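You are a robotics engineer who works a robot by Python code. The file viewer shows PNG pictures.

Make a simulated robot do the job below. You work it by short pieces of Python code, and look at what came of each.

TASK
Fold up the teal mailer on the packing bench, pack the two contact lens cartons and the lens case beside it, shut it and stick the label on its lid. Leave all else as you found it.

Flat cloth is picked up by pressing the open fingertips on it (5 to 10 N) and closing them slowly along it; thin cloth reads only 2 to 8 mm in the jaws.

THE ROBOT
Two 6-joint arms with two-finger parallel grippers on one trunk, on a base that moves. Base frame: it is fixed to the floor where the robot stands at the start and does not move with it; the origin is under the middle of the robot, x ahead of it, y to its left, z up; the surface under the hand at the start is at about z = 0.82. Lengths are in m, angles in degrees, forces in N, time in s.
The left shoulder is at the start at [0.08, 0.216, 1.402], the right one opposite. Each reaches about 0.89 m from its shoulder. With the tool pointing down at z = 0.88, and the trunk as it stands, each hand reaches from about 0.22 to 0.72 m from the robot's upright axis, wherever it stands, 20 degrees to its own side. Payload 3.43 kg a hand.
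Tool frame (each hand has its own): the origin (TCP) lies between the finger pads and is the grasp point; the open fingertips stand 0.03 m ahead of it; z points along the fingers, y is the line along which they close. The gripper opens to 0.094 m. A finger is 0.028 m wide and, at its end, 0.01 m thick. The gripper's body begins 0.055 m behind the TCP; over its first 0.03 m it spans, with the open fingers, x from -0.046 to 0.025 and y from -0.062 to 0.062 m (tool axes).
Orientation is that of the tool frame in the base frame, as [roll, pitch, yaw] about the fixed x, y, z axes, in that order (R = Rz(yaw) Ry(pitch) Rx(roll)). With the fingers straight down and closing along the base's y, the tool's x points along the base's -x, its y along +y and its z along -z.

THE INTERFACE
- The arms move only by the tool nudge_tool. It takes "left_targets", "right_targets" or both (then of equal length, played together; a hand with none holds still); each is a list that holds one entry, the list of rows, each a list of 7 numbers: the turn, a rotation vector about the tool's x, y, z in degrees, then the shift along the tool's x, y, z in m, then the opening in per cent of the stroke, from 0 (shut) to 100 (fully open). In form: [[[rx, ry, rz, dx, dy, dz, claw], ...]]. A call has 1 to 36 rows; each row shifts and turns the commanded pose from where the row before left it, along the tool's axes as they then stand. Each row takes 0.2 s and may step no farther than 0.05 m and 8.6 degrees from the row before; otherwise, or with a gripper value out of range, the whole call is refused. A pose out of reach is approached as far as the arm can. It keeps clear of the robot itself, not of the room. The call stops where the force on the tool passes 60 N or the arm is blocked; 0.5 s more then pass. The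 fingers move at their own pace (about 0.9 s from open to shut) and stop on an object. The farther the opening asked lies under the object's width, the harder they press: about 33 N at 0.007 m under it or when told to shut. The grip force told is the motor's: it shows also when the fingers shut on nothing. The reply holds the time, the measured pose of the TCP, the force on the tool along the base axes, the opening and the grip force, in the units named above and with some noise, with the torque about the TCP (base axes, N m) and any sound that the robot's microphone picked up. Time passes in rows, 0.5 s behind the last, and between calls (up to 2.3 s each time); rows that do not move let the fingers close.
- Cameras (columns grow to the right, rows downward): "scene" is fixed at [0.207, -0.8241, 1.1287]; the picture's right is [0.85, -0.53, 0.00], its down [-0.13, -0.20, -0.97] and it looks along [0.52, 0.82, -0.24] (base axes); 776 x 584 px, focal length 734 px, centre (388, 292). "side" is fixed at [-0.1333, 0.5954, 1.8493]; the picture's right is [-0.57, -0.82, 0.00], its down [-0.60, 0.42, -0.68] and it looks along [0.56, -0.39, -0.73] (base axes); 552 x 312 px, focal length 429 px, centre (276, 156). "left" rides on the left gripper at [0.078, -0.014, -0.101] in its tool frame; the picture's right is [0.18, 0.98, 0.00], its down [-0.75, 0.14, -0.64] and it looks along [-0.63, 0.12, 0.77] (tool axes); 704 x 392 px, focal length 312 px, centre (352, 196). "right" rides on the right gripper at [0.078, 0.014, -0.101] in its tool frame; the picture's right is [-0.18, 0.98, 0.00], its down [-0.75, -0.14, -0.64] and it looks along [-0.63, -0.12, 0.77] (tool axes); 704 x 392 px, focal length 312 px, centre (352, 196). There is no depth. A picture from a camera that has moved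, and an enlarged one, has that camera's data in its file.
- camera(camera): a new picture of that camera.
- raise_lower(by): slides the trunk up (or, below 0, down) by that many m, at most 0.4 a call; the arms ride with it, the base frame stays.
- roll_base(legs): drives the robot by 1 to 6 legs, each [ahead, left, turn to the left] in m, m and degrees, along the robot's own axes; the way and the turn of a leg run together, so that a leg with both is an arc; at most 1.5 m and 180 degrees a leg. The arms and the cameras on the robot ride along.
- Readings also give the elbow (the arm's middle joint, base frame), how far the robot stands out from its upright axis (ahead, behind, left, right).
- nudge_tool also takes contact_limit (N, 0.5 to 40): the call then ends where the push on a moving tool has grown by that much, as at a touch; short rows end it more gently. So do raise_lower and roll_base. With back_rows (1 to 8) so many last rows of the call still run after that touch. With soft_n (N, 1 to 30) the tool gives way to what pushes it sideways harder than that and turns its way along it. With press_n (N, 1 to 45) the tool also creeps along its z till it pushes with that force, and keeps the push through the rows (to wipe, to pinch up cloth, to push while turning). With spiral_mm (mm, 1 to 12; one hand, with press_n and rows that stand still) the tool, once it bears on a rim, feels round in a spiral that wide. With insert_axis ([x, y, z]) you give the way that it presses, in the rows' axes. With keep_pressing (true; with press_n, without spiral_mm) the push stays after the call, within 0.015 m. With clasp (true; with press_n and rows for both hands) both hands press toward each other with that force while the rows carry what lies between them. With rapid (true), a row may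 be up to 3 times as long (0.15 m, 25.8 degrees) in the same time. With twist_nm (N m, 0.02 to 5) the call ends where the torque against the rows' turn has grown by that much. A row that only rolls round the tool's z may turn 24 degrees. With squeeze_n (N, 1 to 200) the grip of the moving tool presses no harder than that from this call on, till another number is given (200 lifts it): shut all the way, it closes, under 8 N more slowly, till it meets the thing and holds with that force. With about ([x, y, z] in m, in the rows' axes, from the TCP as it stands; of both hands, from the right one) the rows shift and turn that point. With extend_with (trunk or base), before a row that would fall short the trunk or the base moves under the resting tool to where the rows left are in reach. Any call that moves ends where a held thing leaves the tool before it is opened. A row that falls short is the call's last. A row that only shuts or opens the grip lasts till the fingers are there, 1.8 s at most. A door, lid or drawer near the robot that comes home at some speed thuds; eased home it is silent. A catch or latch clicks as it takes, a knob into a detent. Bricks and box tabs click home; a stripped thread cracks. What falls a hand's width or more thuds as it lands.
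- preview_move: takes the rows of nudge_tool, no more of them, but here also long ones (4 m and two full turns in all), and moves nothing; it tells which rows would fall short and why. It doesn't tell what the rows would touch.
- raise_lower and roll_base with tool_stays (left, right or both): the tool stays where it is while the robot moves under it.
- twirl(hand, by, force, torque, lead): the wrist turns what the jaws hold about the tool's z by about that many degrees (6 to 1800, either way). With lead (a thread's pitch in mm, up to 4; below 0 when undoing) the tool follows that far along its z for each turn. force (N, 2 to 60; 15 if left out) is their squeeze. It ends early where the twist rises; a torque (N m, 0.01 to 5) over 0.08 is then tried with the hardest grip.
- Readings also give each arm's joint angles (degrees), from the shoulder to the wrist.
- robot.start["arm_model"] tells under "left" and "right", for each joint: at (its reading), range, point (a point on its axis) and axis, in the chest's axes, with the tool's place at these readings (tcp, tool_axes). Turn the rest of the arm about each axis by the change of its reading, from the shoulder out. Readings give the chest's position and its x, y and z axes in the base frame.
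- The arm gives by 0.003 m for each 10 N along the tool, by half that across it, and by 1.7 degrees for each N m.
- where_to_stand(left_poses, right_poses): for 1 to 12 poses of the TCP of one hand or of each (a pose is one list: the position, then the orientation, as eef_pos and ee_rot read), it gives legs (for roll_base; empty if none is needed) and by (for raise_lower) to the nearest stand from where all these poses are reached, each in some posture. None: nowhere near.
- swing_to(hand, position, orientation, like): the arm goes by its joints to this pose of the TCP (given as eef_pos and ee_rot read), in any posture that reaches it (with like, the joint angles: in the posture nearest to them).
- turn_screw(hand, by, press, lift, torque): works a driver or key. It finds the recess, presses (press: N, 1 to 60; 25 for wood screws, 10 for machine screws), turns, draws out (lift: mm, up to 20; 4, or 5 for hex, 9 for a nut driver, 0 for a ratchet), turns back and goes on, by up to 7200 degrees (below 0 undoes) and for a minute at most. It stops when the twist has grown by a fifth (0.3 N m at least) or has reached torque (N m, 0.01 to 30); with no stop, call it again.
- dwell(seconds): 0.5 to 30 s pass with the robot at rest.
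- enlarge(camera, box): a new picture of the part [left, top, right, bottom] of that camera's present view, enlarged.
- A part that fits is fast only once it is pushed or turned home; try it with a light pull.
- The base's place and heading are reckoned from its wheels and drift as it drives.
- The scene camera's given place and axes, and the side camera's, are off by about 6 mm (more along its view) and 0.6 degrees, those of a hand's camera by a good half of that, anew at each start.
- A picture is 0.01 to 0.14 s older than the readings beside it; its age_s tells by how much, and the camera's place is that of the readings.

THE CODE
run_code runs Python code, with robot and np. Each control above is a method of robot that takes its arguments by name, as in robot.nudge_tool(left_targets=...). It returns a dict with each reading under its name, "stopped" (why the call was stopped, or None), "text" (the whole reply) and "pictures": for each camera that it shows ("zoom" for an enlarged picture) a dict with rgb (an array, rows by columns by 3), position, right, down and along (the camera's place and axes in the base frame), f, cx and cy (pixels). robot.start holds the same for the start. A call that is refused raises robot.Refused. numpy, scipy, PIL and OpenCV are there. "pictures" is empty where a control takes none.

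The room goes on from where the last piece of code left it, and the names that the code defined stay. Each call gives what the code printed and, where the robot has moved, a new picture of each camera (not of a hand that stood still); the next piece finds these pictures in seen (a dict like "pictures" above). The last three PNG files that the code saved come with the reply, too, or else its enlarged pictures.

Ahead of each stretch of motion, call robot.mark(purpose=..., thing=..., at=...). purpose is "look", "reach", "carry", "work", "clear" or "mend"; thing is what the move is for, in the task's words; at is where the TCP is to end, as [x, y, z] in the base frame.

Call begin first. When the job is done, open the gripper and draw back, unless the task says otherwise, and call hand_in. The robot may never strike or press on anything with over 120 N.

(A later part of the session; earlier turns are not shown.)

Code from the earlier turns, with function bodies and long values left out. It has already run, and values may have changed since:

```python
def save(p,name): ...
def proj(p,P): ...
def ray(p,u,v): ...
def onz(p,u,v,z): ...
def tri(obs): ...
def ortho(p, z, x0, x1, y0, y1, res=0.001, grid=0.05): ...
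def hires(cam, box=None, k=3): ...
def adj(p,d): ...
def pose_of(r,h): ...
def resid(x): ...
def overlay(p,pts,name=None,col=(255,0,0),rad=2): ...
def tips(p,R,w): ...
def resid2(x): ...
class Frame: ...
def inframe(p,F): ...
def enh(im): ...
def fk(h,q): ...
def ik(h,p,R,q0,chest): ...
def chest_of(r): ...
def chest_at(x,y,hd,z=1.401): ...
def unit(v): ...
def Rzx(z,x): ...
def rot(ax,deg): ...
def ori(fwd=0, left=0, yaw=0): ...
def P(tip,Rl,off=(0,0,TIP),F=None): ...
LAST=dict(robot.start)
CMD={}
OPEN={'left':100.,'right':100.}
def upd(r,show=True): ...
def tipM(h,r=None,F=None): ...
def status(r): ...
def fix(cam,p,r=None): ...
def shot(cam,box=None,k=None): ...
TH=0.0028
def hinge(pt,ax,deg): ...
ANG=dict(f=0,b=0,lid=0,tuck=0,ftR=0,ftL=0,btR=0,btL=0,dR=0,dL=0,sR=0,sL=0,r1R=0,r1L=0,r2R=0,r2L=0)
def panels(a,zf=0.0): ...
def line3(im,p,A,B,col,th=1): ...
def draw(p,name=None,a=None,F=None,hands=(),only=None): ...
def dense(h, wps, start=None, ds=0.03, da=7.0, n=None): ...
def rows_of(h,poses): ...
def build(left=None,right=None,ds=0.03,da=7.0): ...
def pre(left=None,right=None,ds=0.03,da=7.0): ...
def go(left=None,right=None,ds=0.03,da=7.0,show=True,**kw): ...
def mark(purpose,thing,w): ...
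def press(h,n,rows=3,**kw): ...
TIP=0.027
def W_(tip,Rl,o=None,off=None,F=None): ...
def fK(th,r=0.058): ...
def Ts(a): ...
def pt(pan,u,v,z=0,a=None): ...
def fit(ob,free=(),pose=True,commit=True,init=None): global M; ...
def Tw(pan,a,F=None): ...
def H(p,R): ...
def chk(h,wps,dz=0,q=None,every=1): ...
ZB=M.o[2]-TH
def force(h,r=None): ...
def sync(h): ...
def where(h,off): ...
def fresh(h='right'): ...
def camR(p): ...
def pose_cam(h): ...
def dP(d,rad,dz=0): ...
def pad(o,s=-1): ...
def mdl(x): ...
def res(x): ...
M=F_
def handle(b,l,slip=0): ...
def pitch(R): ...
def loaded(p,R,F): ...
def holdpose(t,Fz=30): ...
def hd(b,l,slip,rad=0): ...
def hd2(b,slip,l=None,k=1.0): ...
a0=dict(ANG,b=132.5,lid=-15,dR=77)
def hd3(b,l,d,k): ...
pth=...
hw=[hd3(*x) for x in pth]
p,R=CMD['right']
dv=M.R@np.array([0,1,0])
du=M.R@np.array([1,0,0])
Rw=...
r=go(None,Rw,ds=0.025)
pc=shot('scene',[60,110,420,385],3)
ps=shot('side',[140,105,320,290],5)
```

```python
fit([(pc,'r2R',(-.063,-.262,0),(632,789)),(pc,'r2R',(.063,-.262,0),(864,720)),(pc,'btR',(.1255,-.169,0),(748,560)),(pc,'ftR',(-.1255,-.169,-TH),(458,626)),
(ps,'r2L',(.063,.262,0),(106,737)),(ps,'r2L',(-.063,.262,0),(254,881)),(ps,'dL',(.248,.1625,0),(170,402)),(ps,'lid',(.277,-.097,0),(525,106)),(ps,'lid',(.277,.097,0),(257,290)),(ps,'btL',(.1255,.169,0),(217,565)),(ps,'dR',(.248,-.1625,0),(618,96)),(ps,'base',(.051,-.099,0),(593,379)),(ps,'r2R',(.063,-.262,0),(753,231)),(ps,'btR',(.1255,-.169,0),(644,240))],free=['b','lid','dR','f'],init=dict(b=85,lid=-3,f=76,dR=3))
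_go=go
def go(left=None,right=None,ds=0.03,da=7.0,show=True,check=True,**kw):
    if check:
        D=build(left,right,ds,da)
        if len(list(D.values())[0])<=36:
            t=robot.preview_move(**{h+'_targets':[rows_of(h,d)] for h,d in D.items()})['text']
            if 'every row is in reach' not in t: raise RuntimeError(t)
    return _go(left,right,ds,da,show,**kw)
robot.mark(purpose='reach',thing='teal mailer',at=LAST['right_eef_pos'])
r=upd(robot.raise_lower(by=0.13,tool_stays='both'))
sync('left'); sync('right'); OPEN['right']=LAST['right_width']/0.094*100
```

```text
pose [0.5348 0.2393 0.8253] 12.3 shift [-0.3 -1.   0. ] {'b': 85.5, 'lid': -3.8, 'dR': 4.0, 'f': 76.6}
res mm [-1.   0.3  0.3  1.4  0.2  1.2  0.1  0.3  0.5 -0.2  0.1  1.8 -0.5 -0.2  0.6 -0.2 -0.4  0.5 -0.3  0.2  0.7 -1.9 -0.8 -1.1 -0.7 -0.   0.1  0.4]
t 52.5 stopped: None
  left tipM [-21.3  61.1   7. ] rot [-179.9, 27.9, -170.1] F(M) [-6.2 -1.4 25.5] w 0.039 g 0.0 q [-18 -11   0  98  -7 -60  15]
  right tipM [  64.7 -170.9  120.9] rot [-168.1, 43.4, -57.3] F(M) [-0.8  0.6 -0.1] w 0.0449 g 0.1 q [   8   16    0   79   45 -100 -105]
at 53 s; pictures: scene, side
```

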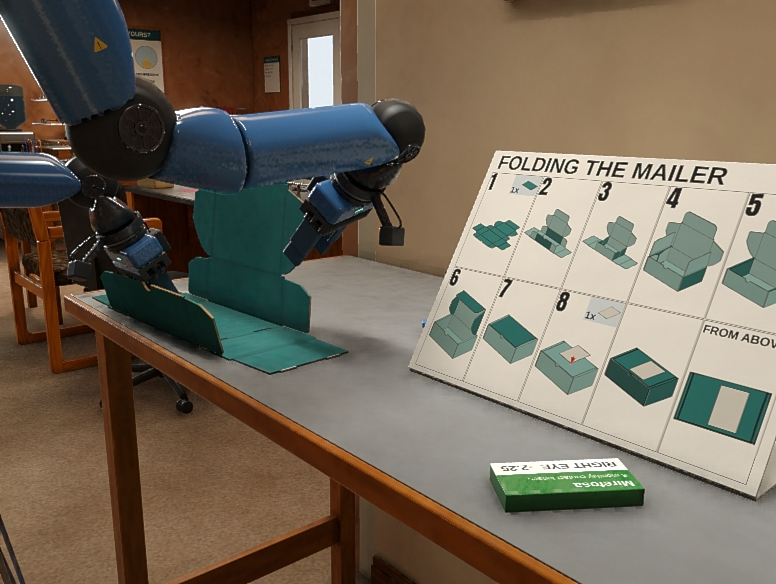

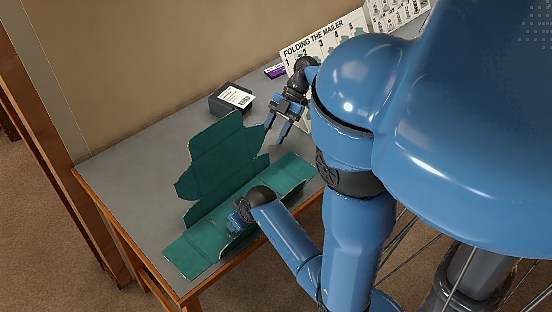

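```python
def sdbox(P_,lo,hi):
    c=(np.array(lo)+hi)/2; e=(np.array(hi)-lo)/2; q=np.abs(P_-c)-e
    return np.linalg.norm(np.maximum(q,0),axis=1)+np.minimum(q.max(1),0)
def sdcap(P_,a,b,r):
    a=np.array(a,float);b=np.array(b,float); t=np.clip((P_-a)@(b-a)/max((b-a)@(b-a),1e-9),0,1); return np.linalg.norm(P_-a-t[:,None]*(b-a),axis=1)-r
def hand_sd(h,Pl,o):
    w=0.094*o/200; sy=1 if h=='right' else -1; d={}
    d['fing']=np.minimum.reduce([sdbox(Pl,[-.014,w,0],[.014,w+.0095,.027]),sdbox(Pl,[-.014,-w-.0095,0],[.014,-w,.027]),sdbox(Pl,[-.0155,w,-.055],[.0155,w+.014,0]),sdbox(Pl,[-.0155,-w-.014,-.055],[.0155,-w,0])])
    d['body']=np.minimum(sdbox(Pl,[-.025,-max(.053,w+.015),-.11],[.025,max(.053,w+.015),-.055]),sdbox(Pl,[-.046,min(0,sy*.055),-.13],[-.02,max(0,sy*.055),-.07]))
    d['wrist']=np.minimum(sdcap(Pl,[0,0,-.145],[0,0,-.17],.043),sdcap(Pl,[0,0,-.205],[0,0,-.205],.055))
    d['cam']=np.minimum(sdcap(Pl,[.086,sy*.0155,-.111],[.086,sy*.0155,-.111],.026),sdcap(Pl,[.086,sy*.0155,-.111],[.035,sy*.008,-.145],.014))
    return d
def fill(poly,step=0.005):
    poly=np.asarray(poly); out=[]; c=poly.mean(0)
    for i in range(len(poly)):
        a,b=poly[i],poly[(i+1)%len(poly)]; n=int(np.linalg.norm(b-a)/step)+1; e=a+(b-a)*np.linspace(0,1,n,endpoint=False)[:,None]
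        m=int(np.linalg.norm((a+b)/2-c)/(step*1.6))+1
        for t in np.linspace(1,0,m,endpoint=False): out.append(c+(e-c)*t)
    return np.vstack(out)
cBL=np.array([0.6845,-0.1027,0.8225]); cBR=np.array([0.7534,-0.5173,0.8225]); cTL=np.array([0.8294,-0.0794,1.087]); cTR=cTL+cBR-cBL
cFL=np.array([0.872,-0.0745,0.826])
ENV={'card':np.vstack([fill([cBL,cBR,cTR,cTL],0.01),fill([cBL,cFL,cFL+cBR-cBL,cBR],0.01)]),
     'disp':np.vstack([fill([[.877,.084,z],[.917,-.021,z],[1.026,.016,z],[.987,.121,z]],0.008) for z in(.83,.85,.87,.895)]+[fill([[.853,.051,.897],[.883,-.018,.897],[.988,.026,.897],[.96,.095,.897]])]),
     'case':np.array([[.806+.014*np.cos(t),.026+.014*np.sin(t),.839] for t in np.arange(0,6.3,.5)]+[[.791+.014*np.cos(t),-.006+.014*np.sin(t),.839] for t in np.arange(0,6.3,.5)])}
def hand_pts(h,p,R,o):
    g=np.array(np.meshgrid(np.arange(-.06,.12,.008),np.arange(-.072,.073,.008),np.arange(-.265,.03,.008))).reshape(3,-1).T
    d=np.minimum.reduce(list(hand_sd(h,g,o).values())); k=np.abs(d)<0.004
    return p+g[k]@R.T
def clear(h,wps,angs=None,lim=0.012,other=True,skip=(),q=None):
    oh='left' if h=='right' else 'right'; env=dict(ENV)
    if other is True: env['other']=hand_pts(oh,*pose_of(LAST,oh),LAST[oh+'_width']/0.00094)
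    elif other is not False: env['other']=hand_pts(oh,*other)
    q=LAST[h+'_joint angles'] if q is None else q; ch=chest_of(LAST); o=OPEN[h]
    for i,w in enumerate(wps):
        a=dict(ANG,**(angs[i] if isinstance(angs,list) else (angs or {}))); o=w[2] if w[2] is not None else o
        E=dict(env); E.update({n:M.w(fill(pl)) for n,pl in panels(a,-TH/2).items() if not n.startswith('slot')})
        q,e,pts=ik(h,w[0],w[1],q,ch); msg=[]
        for n,Pw in E.items():
            if n in skip: continue
            d=hand_sd(h,(Pw-w[0])@w[1],o); d['fore']=sdcap(Pw,pts[3],pts[5],0.055); d['upper']=sdcap(Pw,pts[1],pts[3],0.07)
            for k,v in d.items():
                if v.min()<lim: msg.append('%s-%s %.0f'%(k,n,v.min()*1000))
        zl=hand_pts(h,w[0],w[1],o)[:,2].min()-ZB
        print(i,'q',np.round(q).astype(int),'' if e<1e-3 else 'IKFAIL %.3f'%e,'low %.0f'%(zl*1000),', '.join(msg))
def tabtip(pan,ang,rad,h,Rl,gap=0.0,o=0):
    # TCP pose such that the closed fingertips just touch the tab's outer face at radius rad and height h
    a=dict(ANG,**{pan:ang}); s=-1 if pan[2]=='R' else 1; su=1 if pan[0]=='b' else -1
    T=Ts(a)[pan]; c=(T@[su*(0.069+h),s*(0.1045+rad),-TH,1])[:3]; n=T[:3,2]
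    cs=np.array([[sx*.013,sy*.0085,TIP] for sx in(-1,1) for sy in(-1,1)]); d=(cs@Rl.T)@n
    wgt=np.exp((d-d.max())/0.002); cc=(cs*wgt[:,None]).sum(0)/wgt.sum()
    return W_(c-n*(gap+d.max()-(Rl@cc)@n),Rl,o,cc)
def RT(yaw,t=40): return ori(t,0,yaw)
seq=[(0,100,0.012),(0,100,0),(15,100,0),(30,98,0),(45,95,0),(60,90,0),(75,83,0),(90,75,0),(105,66,0),(120,57,0),(136,48,0)]
Rw=[W_([0.075,-0.183,0.1],RT(104,42),30),W_([0.092,-0.178,0.065],RT(101),0)]+[tabtip('btR',a,0.047,0.03,RT(y),g) for a,y,g in seq]
clear('right',Rw,[{},{}]+[{'btR':a} for a,y,g in seq])
```

```text
0 q [   7   23    0   66   40 -102 -104]  low 98 
1 q [   6   26    0   57   38  -94 -106]  low 63 
2 q [   4   29    0   42   39  -83 -110]  low 19 fing-btR 9
3 q [   4   26    0   48   39  -85 -109]  low 20 fing-btR -1
4 q [   4   23    0   53   39  -87 -108]  low 19 fing-btR 2
5 q [   4   20    0   59   39  -87 -105]  low 20 fing-btR 2
6 q [   3   16    0   64   40  -86 -101]  low 21 fing-btR 2
7 q [  2  12   0  70  40 -84 -95]  low 21 fing-btR 2
8 q [  0   7   0  76  40 -79 -87]  low 22 fing-btR 2
9 q [ -2   3   0  81  39 -73 -78]  low 22 fing-btR 2
10 q [ -6   0   0  85  37 -66 -67]  low 22 fing-btR 1
11 q [-10  -3   0  88  32 -58 -54]  low 22 fing-btR 1
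12 q [-16  -4   0  89  24 -51 -39]  low 21 cam-ftR -2, fing-btR 1
at 53 s; pictures: none, as the robot has not moved
```

```python
seq=[(0,100,0.010),(8,100,0),(22,99,0),(36,97,0),(50,94,0),(64,90,0),(78,85,0),(92,80,0),(106,75,0),(120,69,0),(135,63,0)]
Rw0=[W_([0.075,-0.183,0.1],RT(104,42),30),W_([0.092,-0.178,0.065],RT(101),0),tabtip('btR',0,0.047,0.033,RT(100),0.010)]
Rw=[tabtip('btR',a,0.047,0.033,RT(y,40-0.04*a),g) for a,y,g in seq[1:]]
clear('right',Rw[-2:],[{'btR':a} for a,y,g in seq[-2:]])
pl_,Rl_=pose_of(LAST,'left'); piv=pl_+Rl_@np.array([0.012,0,TIP]); F0=force('left'); print(F0)
def holdpose(t,F=(0,0,29)):
    Rr=rot(Rl_[:,1],-t); R=Rr@Rl_; p=piv+Rr@(pl_-piv); return (loaded(p,R,F),R,OPEN['left'])
mark('reach','teal mailer',Rw0[-1])
r=go([holdpose(t) for t in(-3,-6,-9,-12)],Rw0,ds=0.022)
mark('work','teal mailer',Rw[-1])
r=go(None,Rw,ds=0.016,da=8)
pc=shot('scene',[60,160,420,385],3); draw(pc,'a.png',dict(ANG,btR=135))
ps=shot('side',[140,105,320,290],5); draw(ps,'b.png',dict(ANG,btR=135))
```

```text
0 q [-10   1   0  86  31 -70 -63]  low 26 fing-btR 1
1 q [-13   1   0  87  27 -66 -54]  low 26 fing-btR 1
[-6.  -2.9 25.6]
left err mm [-0.7 -0.3 11.6] deg 0.3
right err mm [ 1.5 -1.6  1. ] deg 0.5
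t 54.5 stopped: None
  left tipM [-19.3  60.7   4.6] rot [-179.9, 16.1, -169.9] F(M) [ 0.2 -0.9 26. ] w 0.039 g 0.1 q [-16  -5   0  95  -3 -74  12]
  right tipM [  94.5 -159.6   24.7] rot [179.9, 40.3, -67.4] F(M) [ 0.4 -0.2 -0.3] w 0.0002 g 25.7 q [   4   29    0   44   39  -84 -110]
  >> left joints allow a turn about the tool's z of: [180.0, -160.0] | right joints allow a turn about the tool's z of: [280.0, -60.0]
right err mm [0.6 1.9 0.2] deg 0.4
t 57.2 stopped: None
  left tipM [-19.3  60.8   4.6] rot [-180.0, 16.1, -169.9] F(M) [-0.1 -1.2 26.1] w 0.039 g 0.1 q [-16  -5   0  95  -3 -74  12]
  right tipM [ 26.4 -76.8  27.1] rot [179.6, 34.7, -105.2] F(M) [ 0.7 -0.9 -0.6] w 0.0002 g 25.7 q [-13   1   0  87  28 -66 -54]
  >> right joints allow a turn about the tool's z of: [220.0, -110.0]
at 57 s; pictures: scene, right, left, side, a.png, b.png
```

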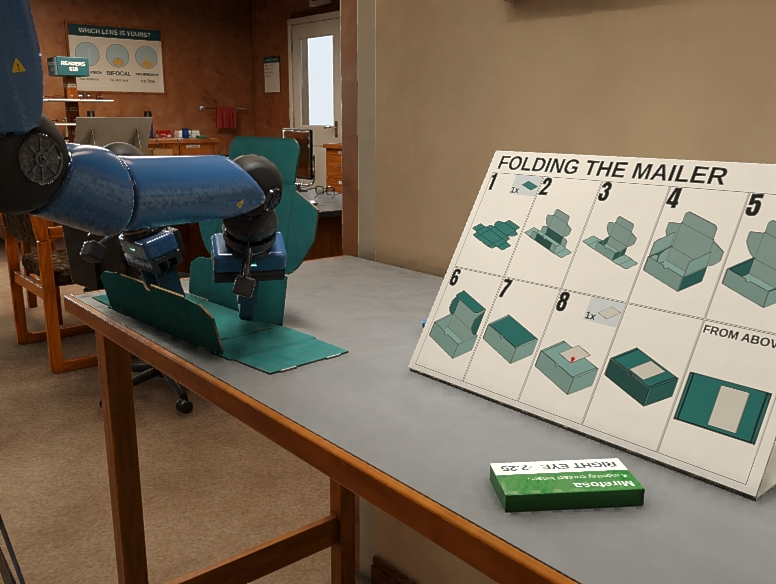

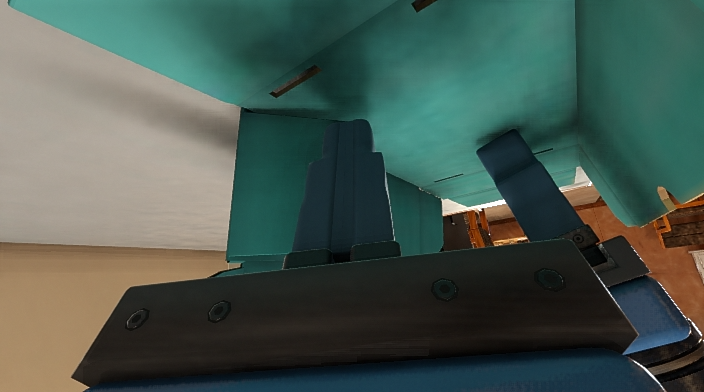

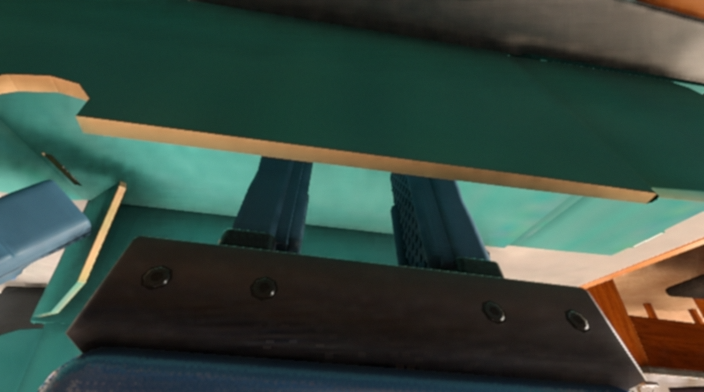

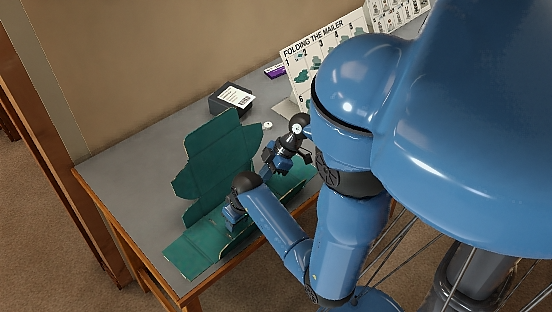

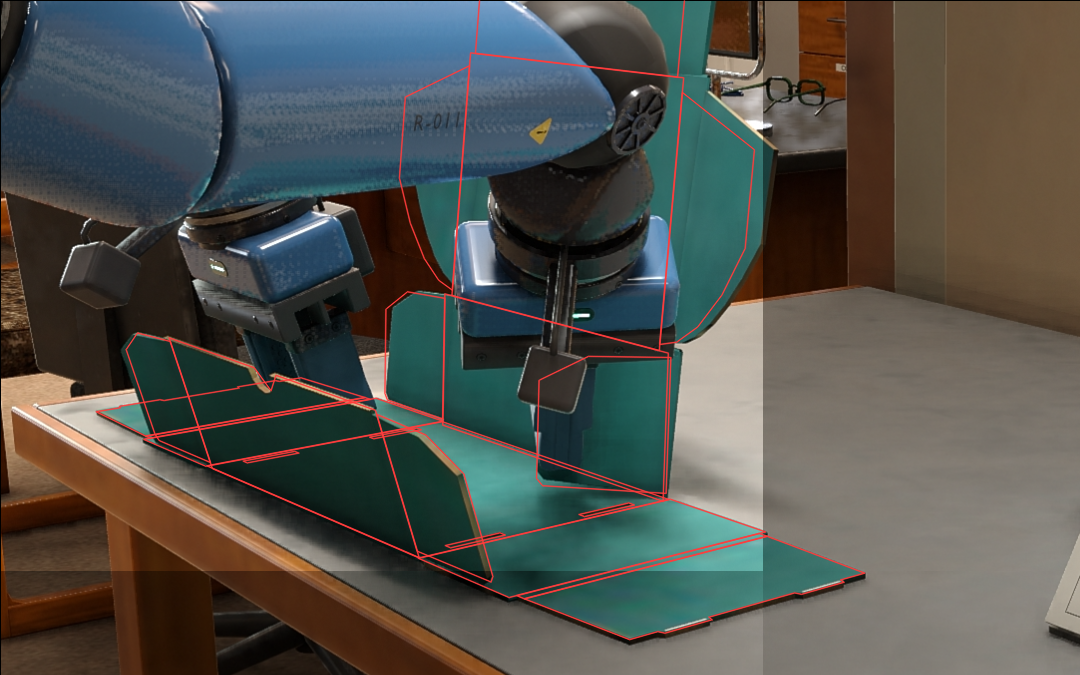

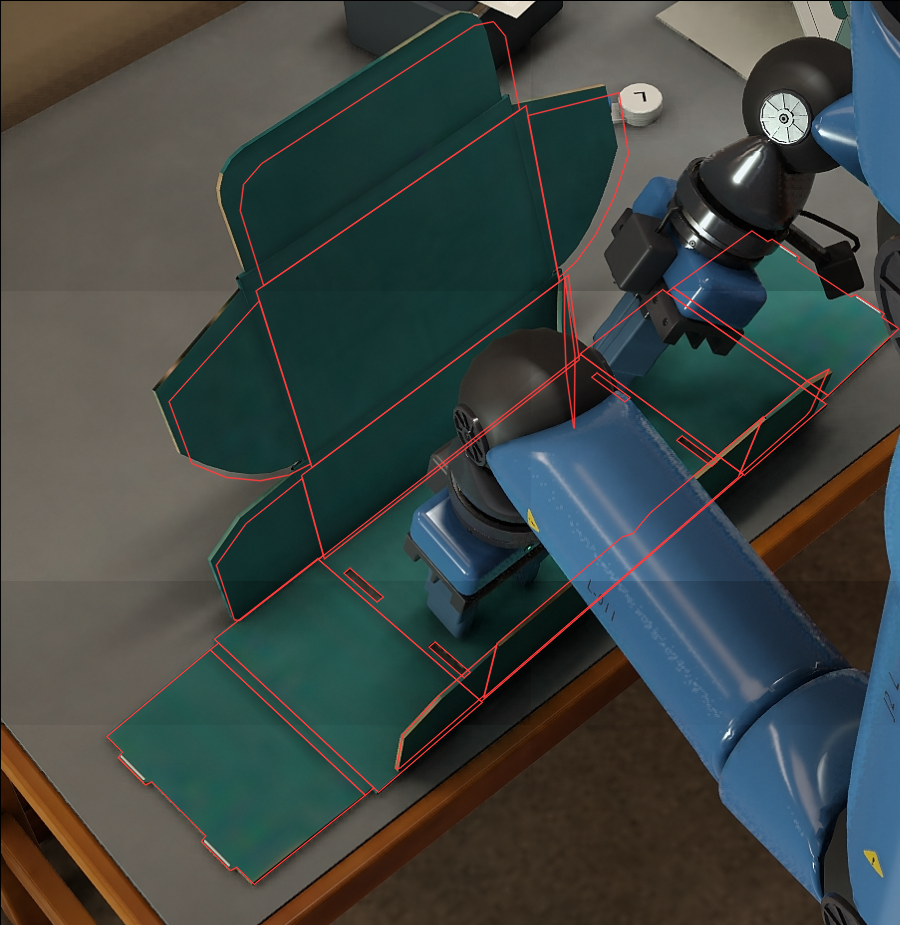

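```python
ANG.update(b=82,btR=88)
Rw=[W_([0.022,-0.1,0.028],RT(68,36),0),W_([0.015,-0.13,0.033],RT(74,37),0),W_([-0.02,-0.172,0.045],RT(80,38),0),W_([-0.06,-0.192,0.05],RT(82,38),0),W_([-0.095,-0.19,0.046],RT(82,38),0),W_([-0.108,-0.172,0.036],RT(80,38),0),tabtip('ftR',0,0.047,0.033,RT(80,38),0.010)]
clear('right',Rw)
mark('reach','teal mailer',Rw[-1])
r=go(None,Rw,ds=0.03)
pc=shot('scene',[60,160,420,385],3); draw(pc,'a.png')
ps=shot('side',[140,105,320,290],5); draw(ps,'b.png')
```

```text
0 q [ -8   0   0  87  32 -70 -64]  low 27 fing-btR -4
1 q [ -2   0   0  88  35 -76 -75]  low 32 fing-btR 10
2 q [  6  -3   0  93  38 -86 -85]  low 44 
3 q [ 11  -8   0  99  38 -91 -90]  low 49 
4 q [ 12 -14   0 103  38 -90 -91]  low 45 fing-ftR 12
5 q [  8 -17   0 104  38 -85 -88]  low 35 
6 q [  5 -15   0 100  38 -81 -87]  low 19 fing-ftR 4
right err mm [-0.4  1.2  1.4] deg 0.3
t 60.0 stopped: None
  left tipM [-19.3  60.7   4.6] rot [-179.9, 16.1, -169.9] F(M) [ 0.7 -1.6 25.5] w 0.039 g 0.0 q [-16  -5   0  95  -3 -74  12]
  right tipM [ -98.4 -158.2   21.9] rot [-179.9, 38.2, -87.5] F(M) [-0.4  0.5 -0.7] w 0.0002 g 25.9 q [  4 -15   0 100  38 -81 -87]
  >> right joints allow a turn about the tool's z of: [250.0, -80.0]
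at 60 s; pictures: scene, right, side, a.png, b.png
```

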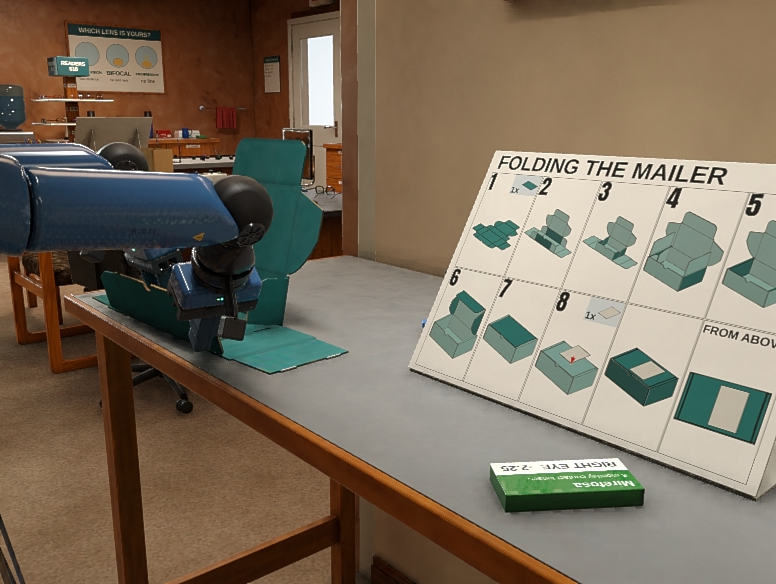

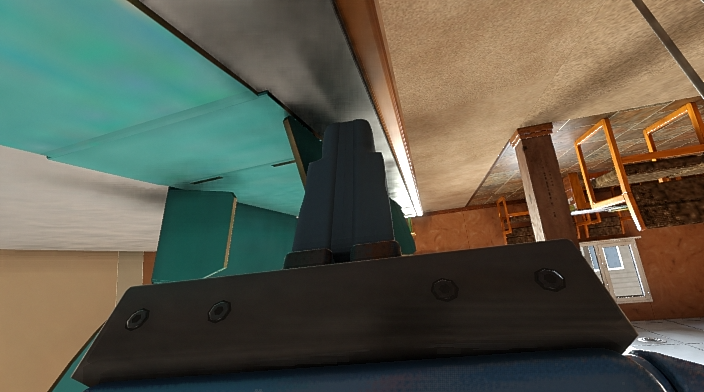

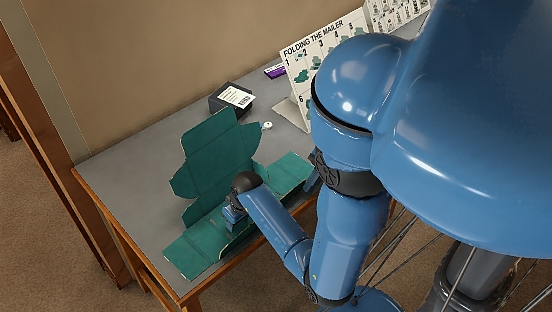

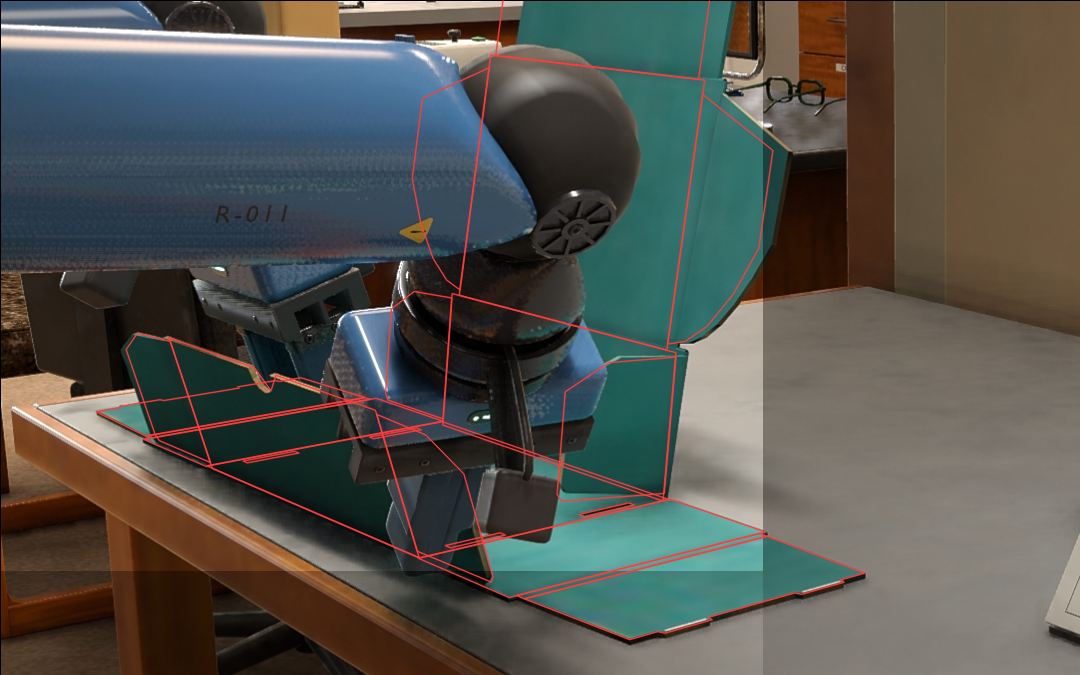

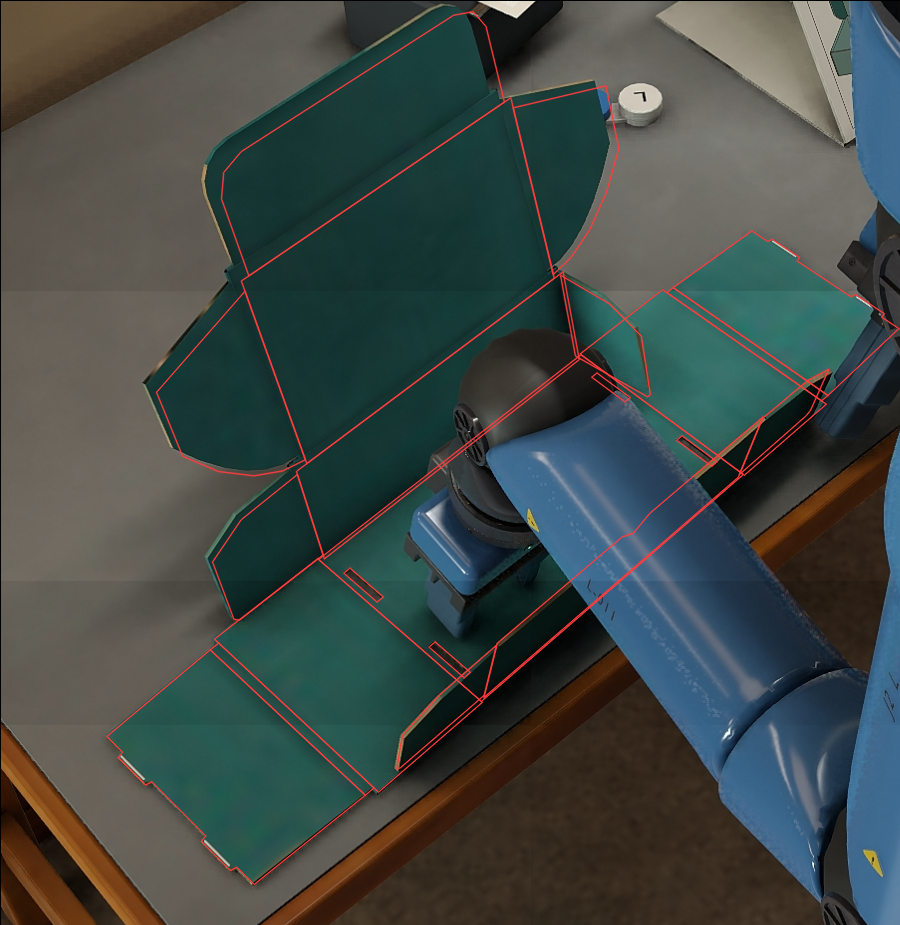

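```python
ANG.update(b=79,btR=90)
seq=[(6,80,77),(20,80,79),(35,81,81),(50,83,83),(65,86,85),(80,89,86),(95,92,86),(109,95,86),(122,98,86),(135,100,86)]
Rw=[]; f0=ANG['f']
for a,y,f in seq:
    ANG['f']=f; Rw.append(tabtip('ftR',a,0.047,0.028,RT(y,38-0.03*a)))
ANG['f']=f0
clear('right',Rw,[{'ftR':a,'f':f} for a,y,f in seq],skip=('ftR',))
mark('work','teal mailer',Rw[-1])
r=go(None,Rw,ds=0.016,da=8)
pc=shot('scene',[60,160,420,385],3); draw(pc,'a.png',dict(ANG,ftR=135,f=84))
ps=shot('side',[140,105,320,290],5); draw(ps,'b.png',dict(ANG,ftR=135,f=84))
```

```text
0 q [  5 -12   0  97  38 -81 -87]  low 17 
1 q [  4 -11   0  96  37 -82 -86]  low 20 
2 q [  3  -8   0  95  37 -82 -85]  low 21 
3 q [  1  -6   0  93  36 -83 -85]  low 22 
4 q [ -1  -3   0  90  36 -83 -86]  low 21 
5 q [ -2  -1   0  87  36 -84 -87]  low 21 
6 q [ -4   2   0  85  35 -85 -88]  low 21 
7 q [ -6   4   0  83  35 -85 -89]  low 22 
8 q [ -8   5   0  81  34 -86 -90]  low 21 
9 q [-10   5   0  81  34 -86 -90]  low 21 
right err mm [-0.2  1.2 -1.4] deg 0.2
t 62.4 stopped: None
  left tipM [-19.3  60.8   4.6] rot [-180.0, 16.1, -169.9] F(M) [-0.6 -0.9 26.4] w 0.039 g 0.1 q [-16  -5   0  95  -3 -74  12]
  right tipM [-26.9 -80.3  20.3] rot [180.0, 34.1, -67.6] F(M) [-0.4 -0.5 -0.1] w 0.0002 g 25.9 q [-10   5   0  81  34 -86 -90]
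  >> right joints allow a turn about the tool's z of: [260.0, -80.0]
at 62 s; pictures: scene, right, side, a.png, b.png
```

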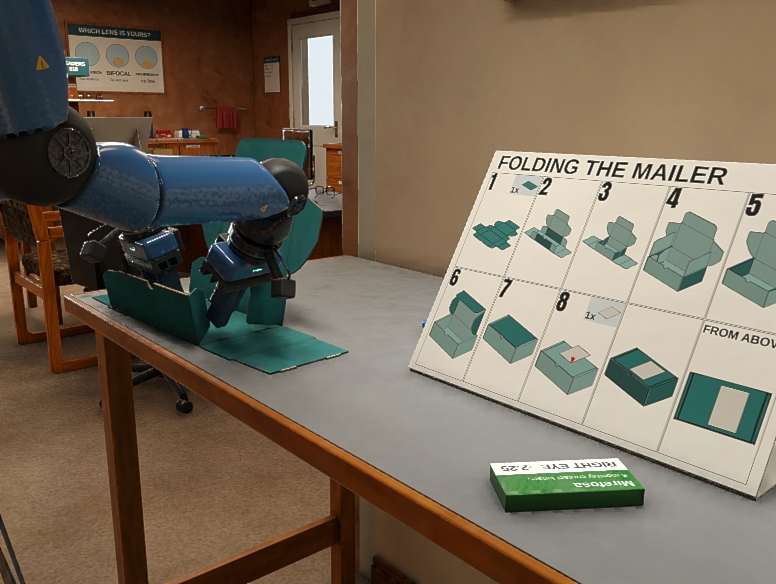

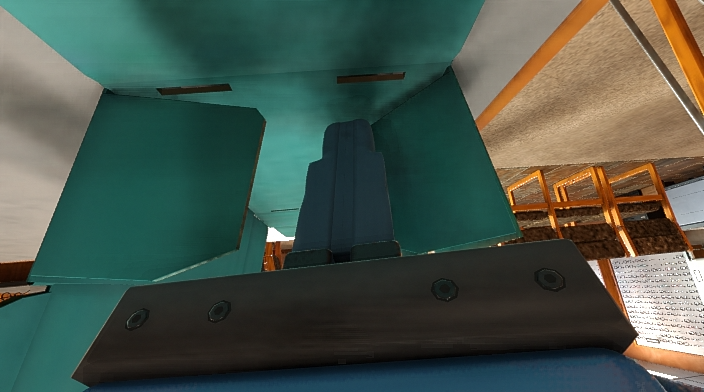

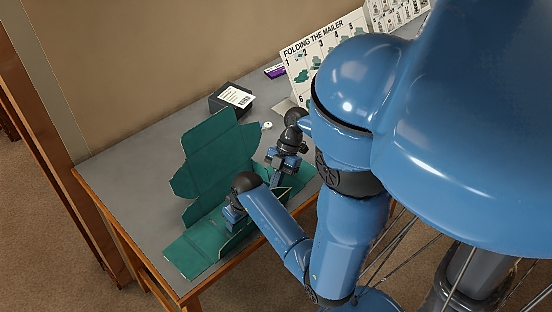

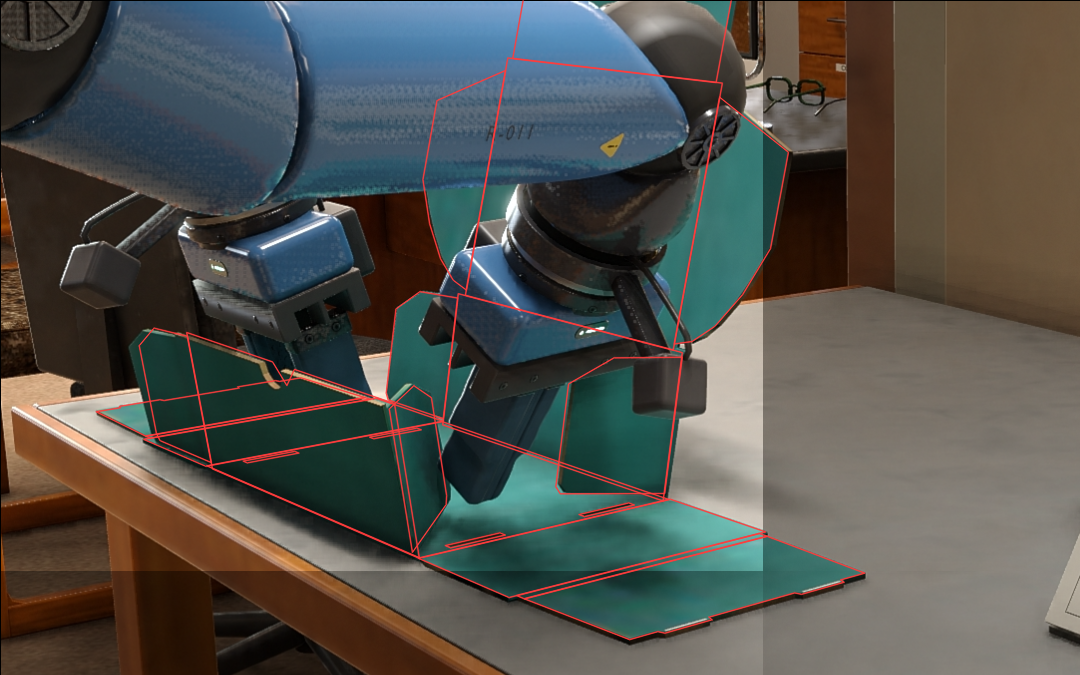

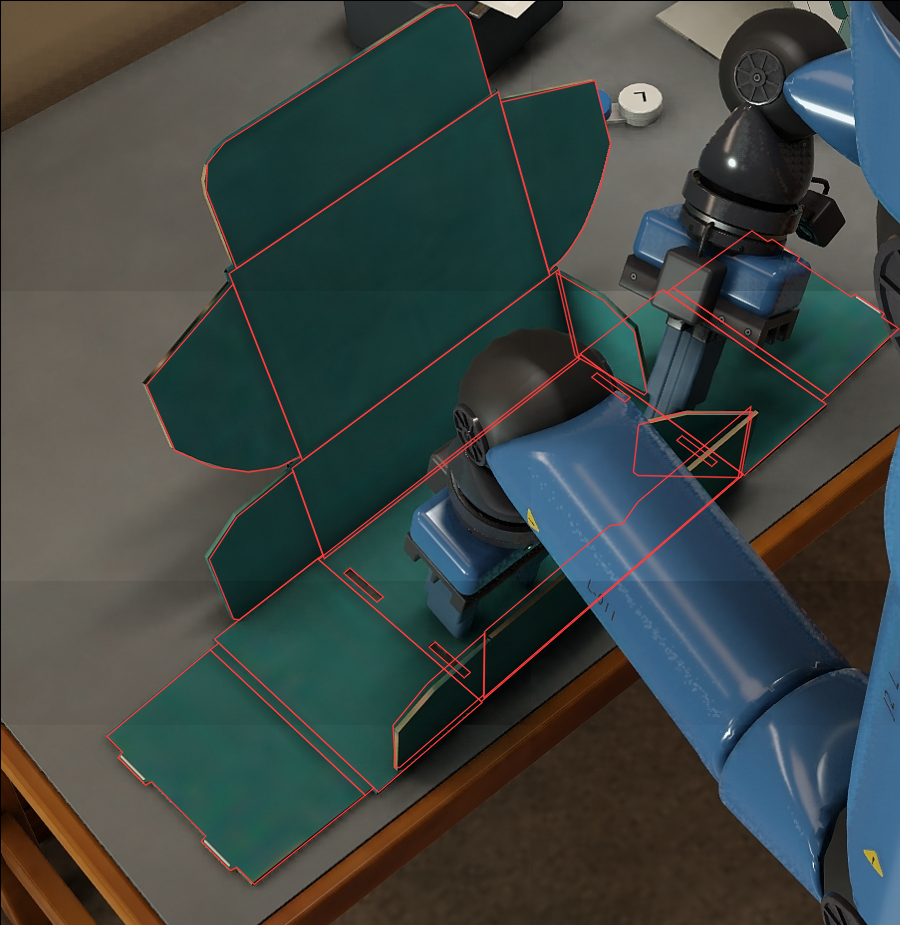

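```python
ANG.update(f=81,ftR=89)
OS=96; PADR=(0,-0.094*OS/200-0.0005,TIP); RS=ori(0,2.6)
Rw=[W_([-0.022,-0.105,0.023],RT(98,34),0),W_([-0.018,-0.135,0.032],RT(90,31),0),W_([-0.012,-0.175,0.045],rot([1,0,0],22)@ori(0,0,62),25),W_([-0.005,-0.205,0.04],rot([1,0,0],11)@ori(0,0,28),70),W_([0,-0.268,0.014],RS,OS,PADR)]
clear('right',Rw)
mark('reach','teal mailer',Rw[-1])
r=go(None,Rw,ds=0.03,da=8.3)
pc=shot('scene',[130,230,400,400],4); draw(pc,'a.png',hands=['right'])
pr=shot('right',[0,0,704,320],2); draw(pr,'b.png')
ps=shot('side',[200,135,320,235],6); draw(ps,'c.png')
```

```text
0 q [ -6   4   0  83  34 -87 -91]  low 22 fing-ftR -4
1 q [ -3   1   0  89  31 -87 -85]  low 32 
2 q [ -2   2   0  94  22 -93 -56]  low 43 
3 q [ -4   3   0  93  11 -95 -21]  low 39 
4 q [ -6   4   0  88   3 -92   9]  low 20 
right err mm [-1.1 -0.8  1.3] deg 0.2
t 66.2 stopped: None
  left tipM [-19.3  60.7   4.6] rot [-179.9, 16.1, -169.9] F(M) [-0.4 -1.2 25.8] w 0.039 g 0.0 q [-16  -5   0  95  -3 -74  12]
  right tipM [  -1.1 -223.2   17.4] rot [177.2, -0.1, -167.7] F(M) [-0.3  0.7  0.6] w 0.0899 g 0.2 q [ -6   4   0  88   3 -93   9]
  >> right joints allow a turn about the tool's z of: [160.0, -180.0]
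at 66 s; pictures: scene, right, side, a.png, b.png, c.png
```

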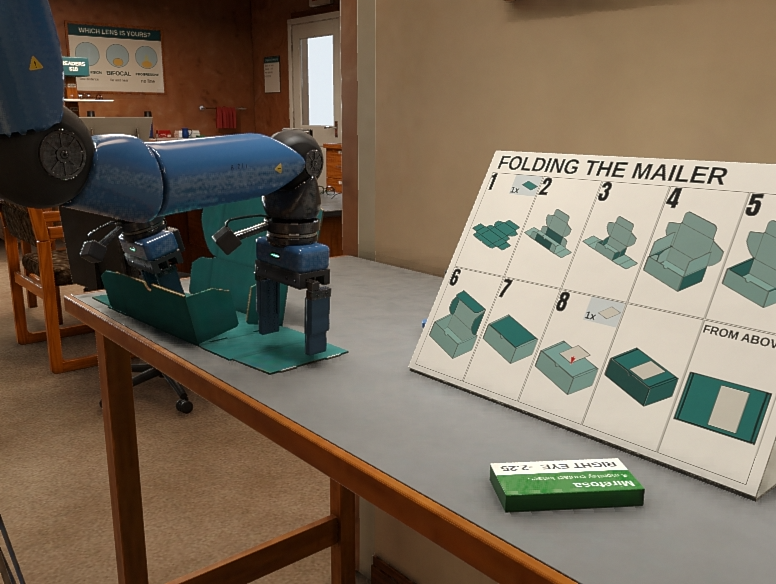

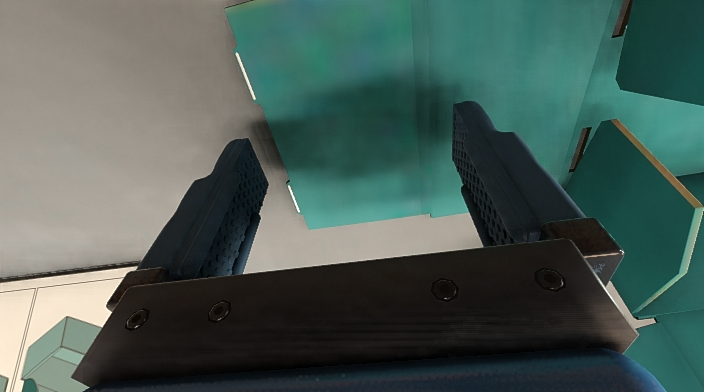

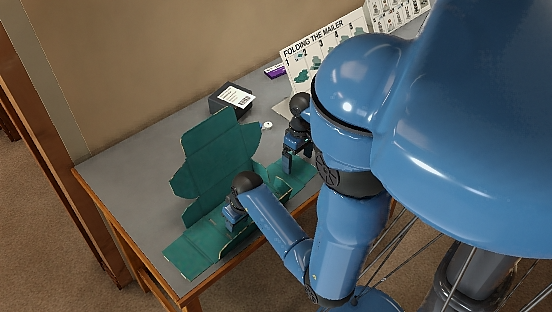

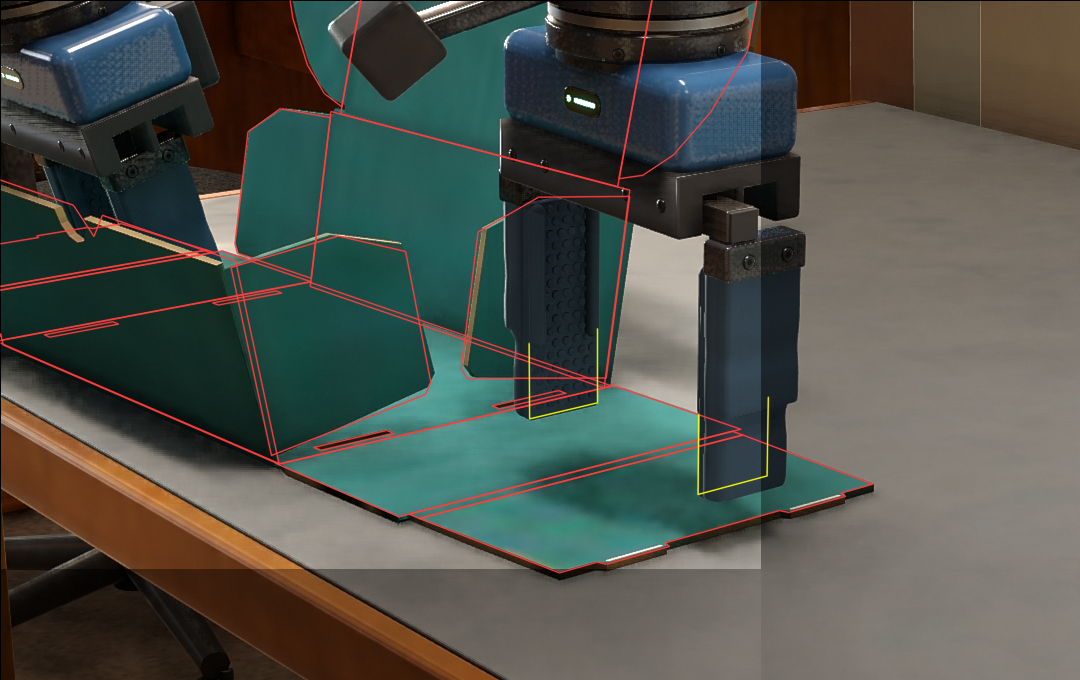

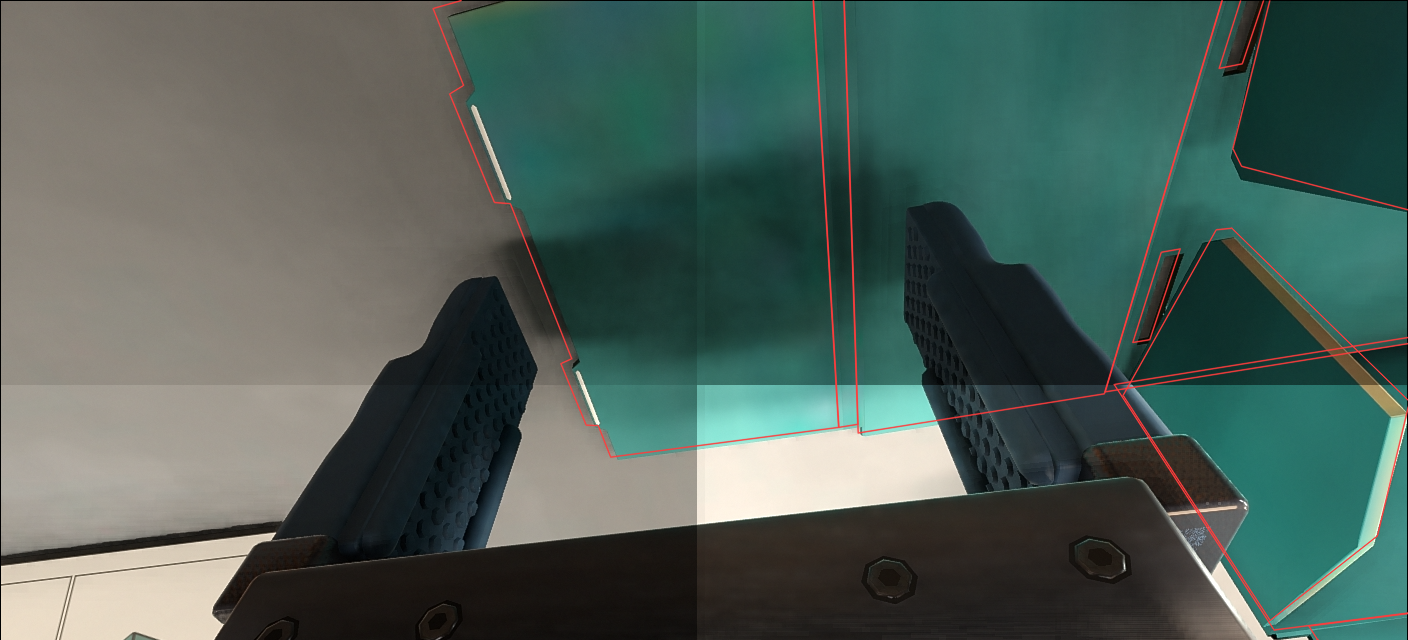

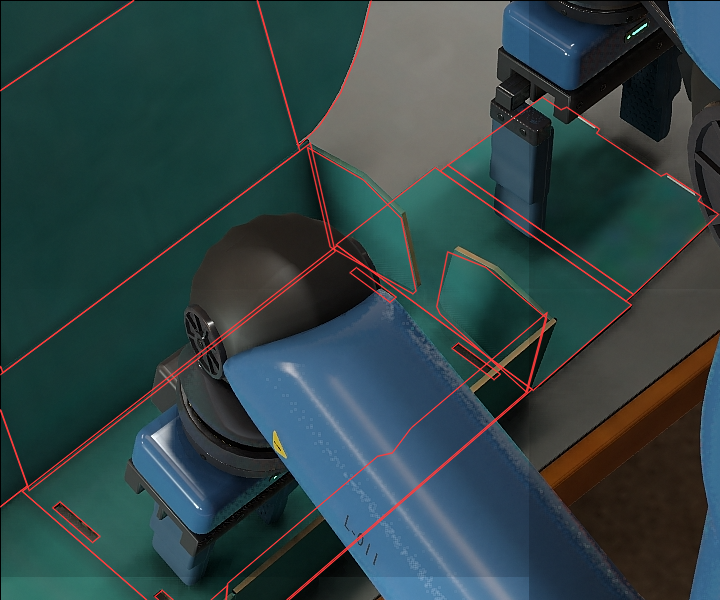

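```python
ANG.update(f=78.5,ftR=87)
w=W_([0.001,-0.2655,-0.004],RS,OS,PADR); mark('reach','teal mailer',w)
r=go(None,[W_([0.001,-0.266,0.002],RS,OS,PADR),W_([0.001,-0.2655,-0.002],RS,OS,PADR),w],ds=0.012); print(where('right',PADR))
pr=shot('right',[170,60,350,200]); save(pr,'a.png')
pc=shot('scene',[255,320,355,385]); draw(pc,'b.png')
```

```text
right err mm [-0.4  0.4  1.3] deg 0.2
t 67.3 stopped: None
  left tipM [-19.3  60.7   4.7] rot [-179.9, 16.2, -169.9] F(M) [ 0.6 -1.4 25.3] w 0.039 g 0.0 q [-16  -5   0  95  -3 -74  12]
  right tipM [   0.5 -219.6   -0.6] rot [177.5, -0.2, -167.8] F(M) [-2.   0.   3.6] w 0.0898 g 0.1 q [ -6   5   0  85   2 -89   9]
  >> right joints allow a turn about the tool's z of: [160.0, -180.0]
[   0.4 -265.1   -2.6]
at 67 s; pictures: scene, right, side, a.png, b.png
```

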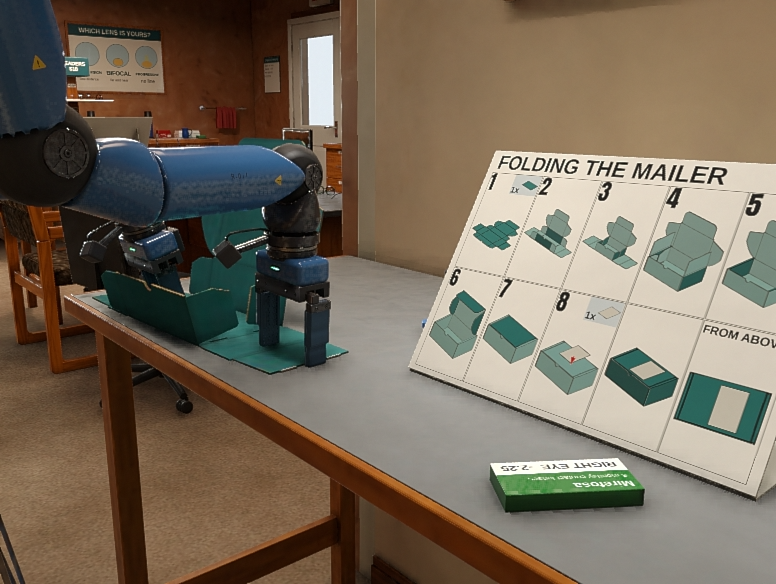

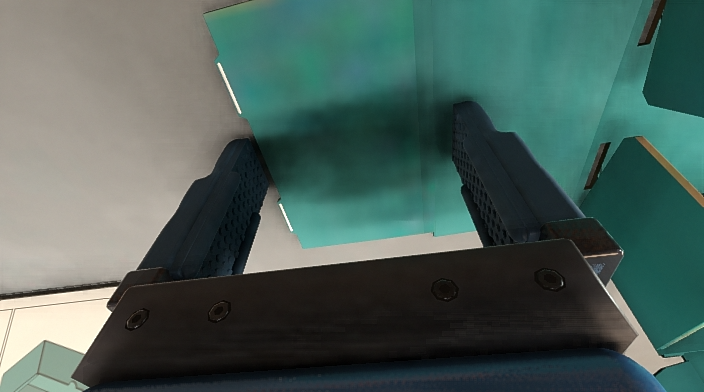

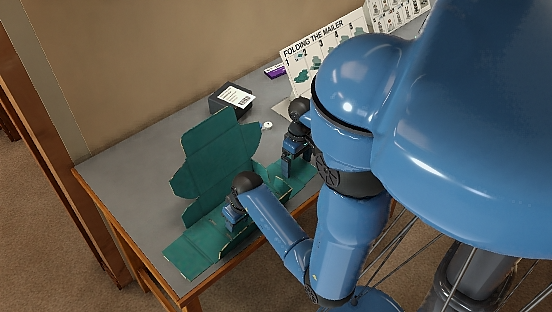

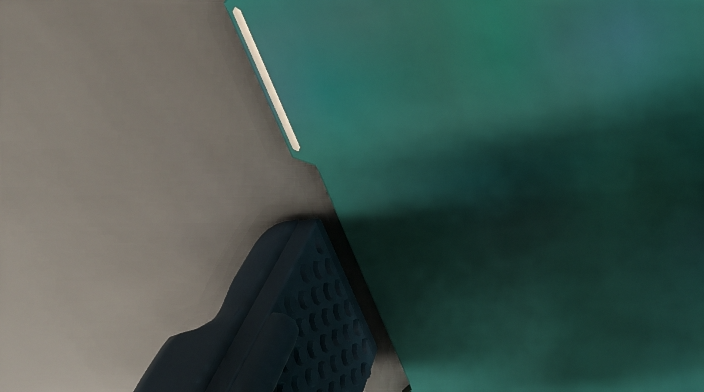

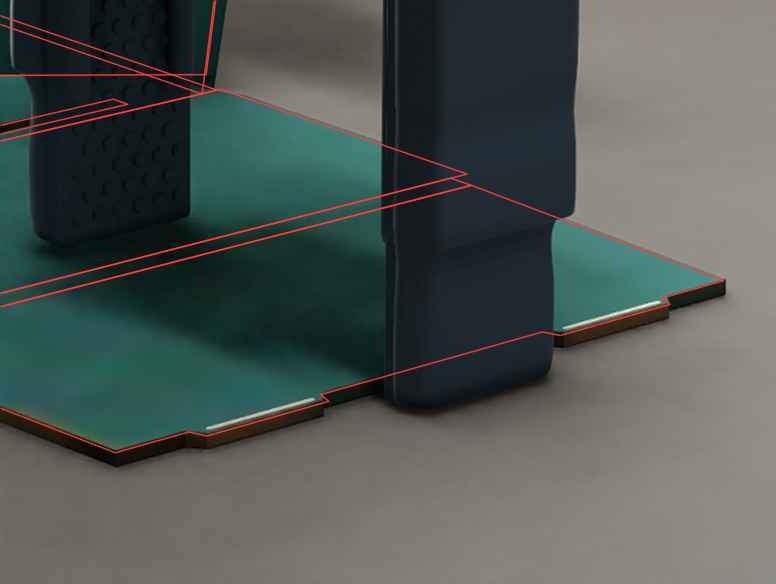

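```python
def sP(d,rad): return [0.001,-0.186-rad*np.cos(np.radians(d)),-0.0036+rad*np.sin(np.radians(d))]
w0=W_([0.001,-0.2578,-0.0038],RS,OS,PADR)
Rw=[W_([0.001,-0.2612,-0.0038],RS,OS,PADR),w0,w0]+[W_(sP(d,rad),ori(0,2.6+d*0.14),OS,PADR) for d,rad in((4,.0717),(11,.0714),(20,.071),(30,.0705),(41,.070),(52,.0685),(62,.066))]
mark('work','teal mailer',Rw[-1])
r=go(None,Rw,ds=0.015); print(where('right',PADR))
pc=shot('scene',[130,230,400,400],4); draw(pc,'a.png',dict(ANG,r1R=31,r2R=31),hands=['right'])
```

```text
right err mm [-0.7 -3.5  6.6] deg 2.3
t 69.6 stopped: None
  left tipM [-19.4  60.9   4.7] rot [-179.8, 16.3, -170.0] F(M) [ 2.5  1.  24.5] w 0.039 g 0.1 q [-16  -5   0  94  -3 -74  12]
  right tipM [   0.4 -176.9   70. ] rot [171.0, 0.2, -168.1] F(M) [ -0.9 -12.   18. ] w 0.0915 g 4.4 q [  -9    5    0   96    9 -100   13]
  >> right joints allow a turn about the tool's z of: [160.0, -180.0]
[   0.2 -221.9   62.9]
at 70 s; pictures: scene, right, side, a.png
```

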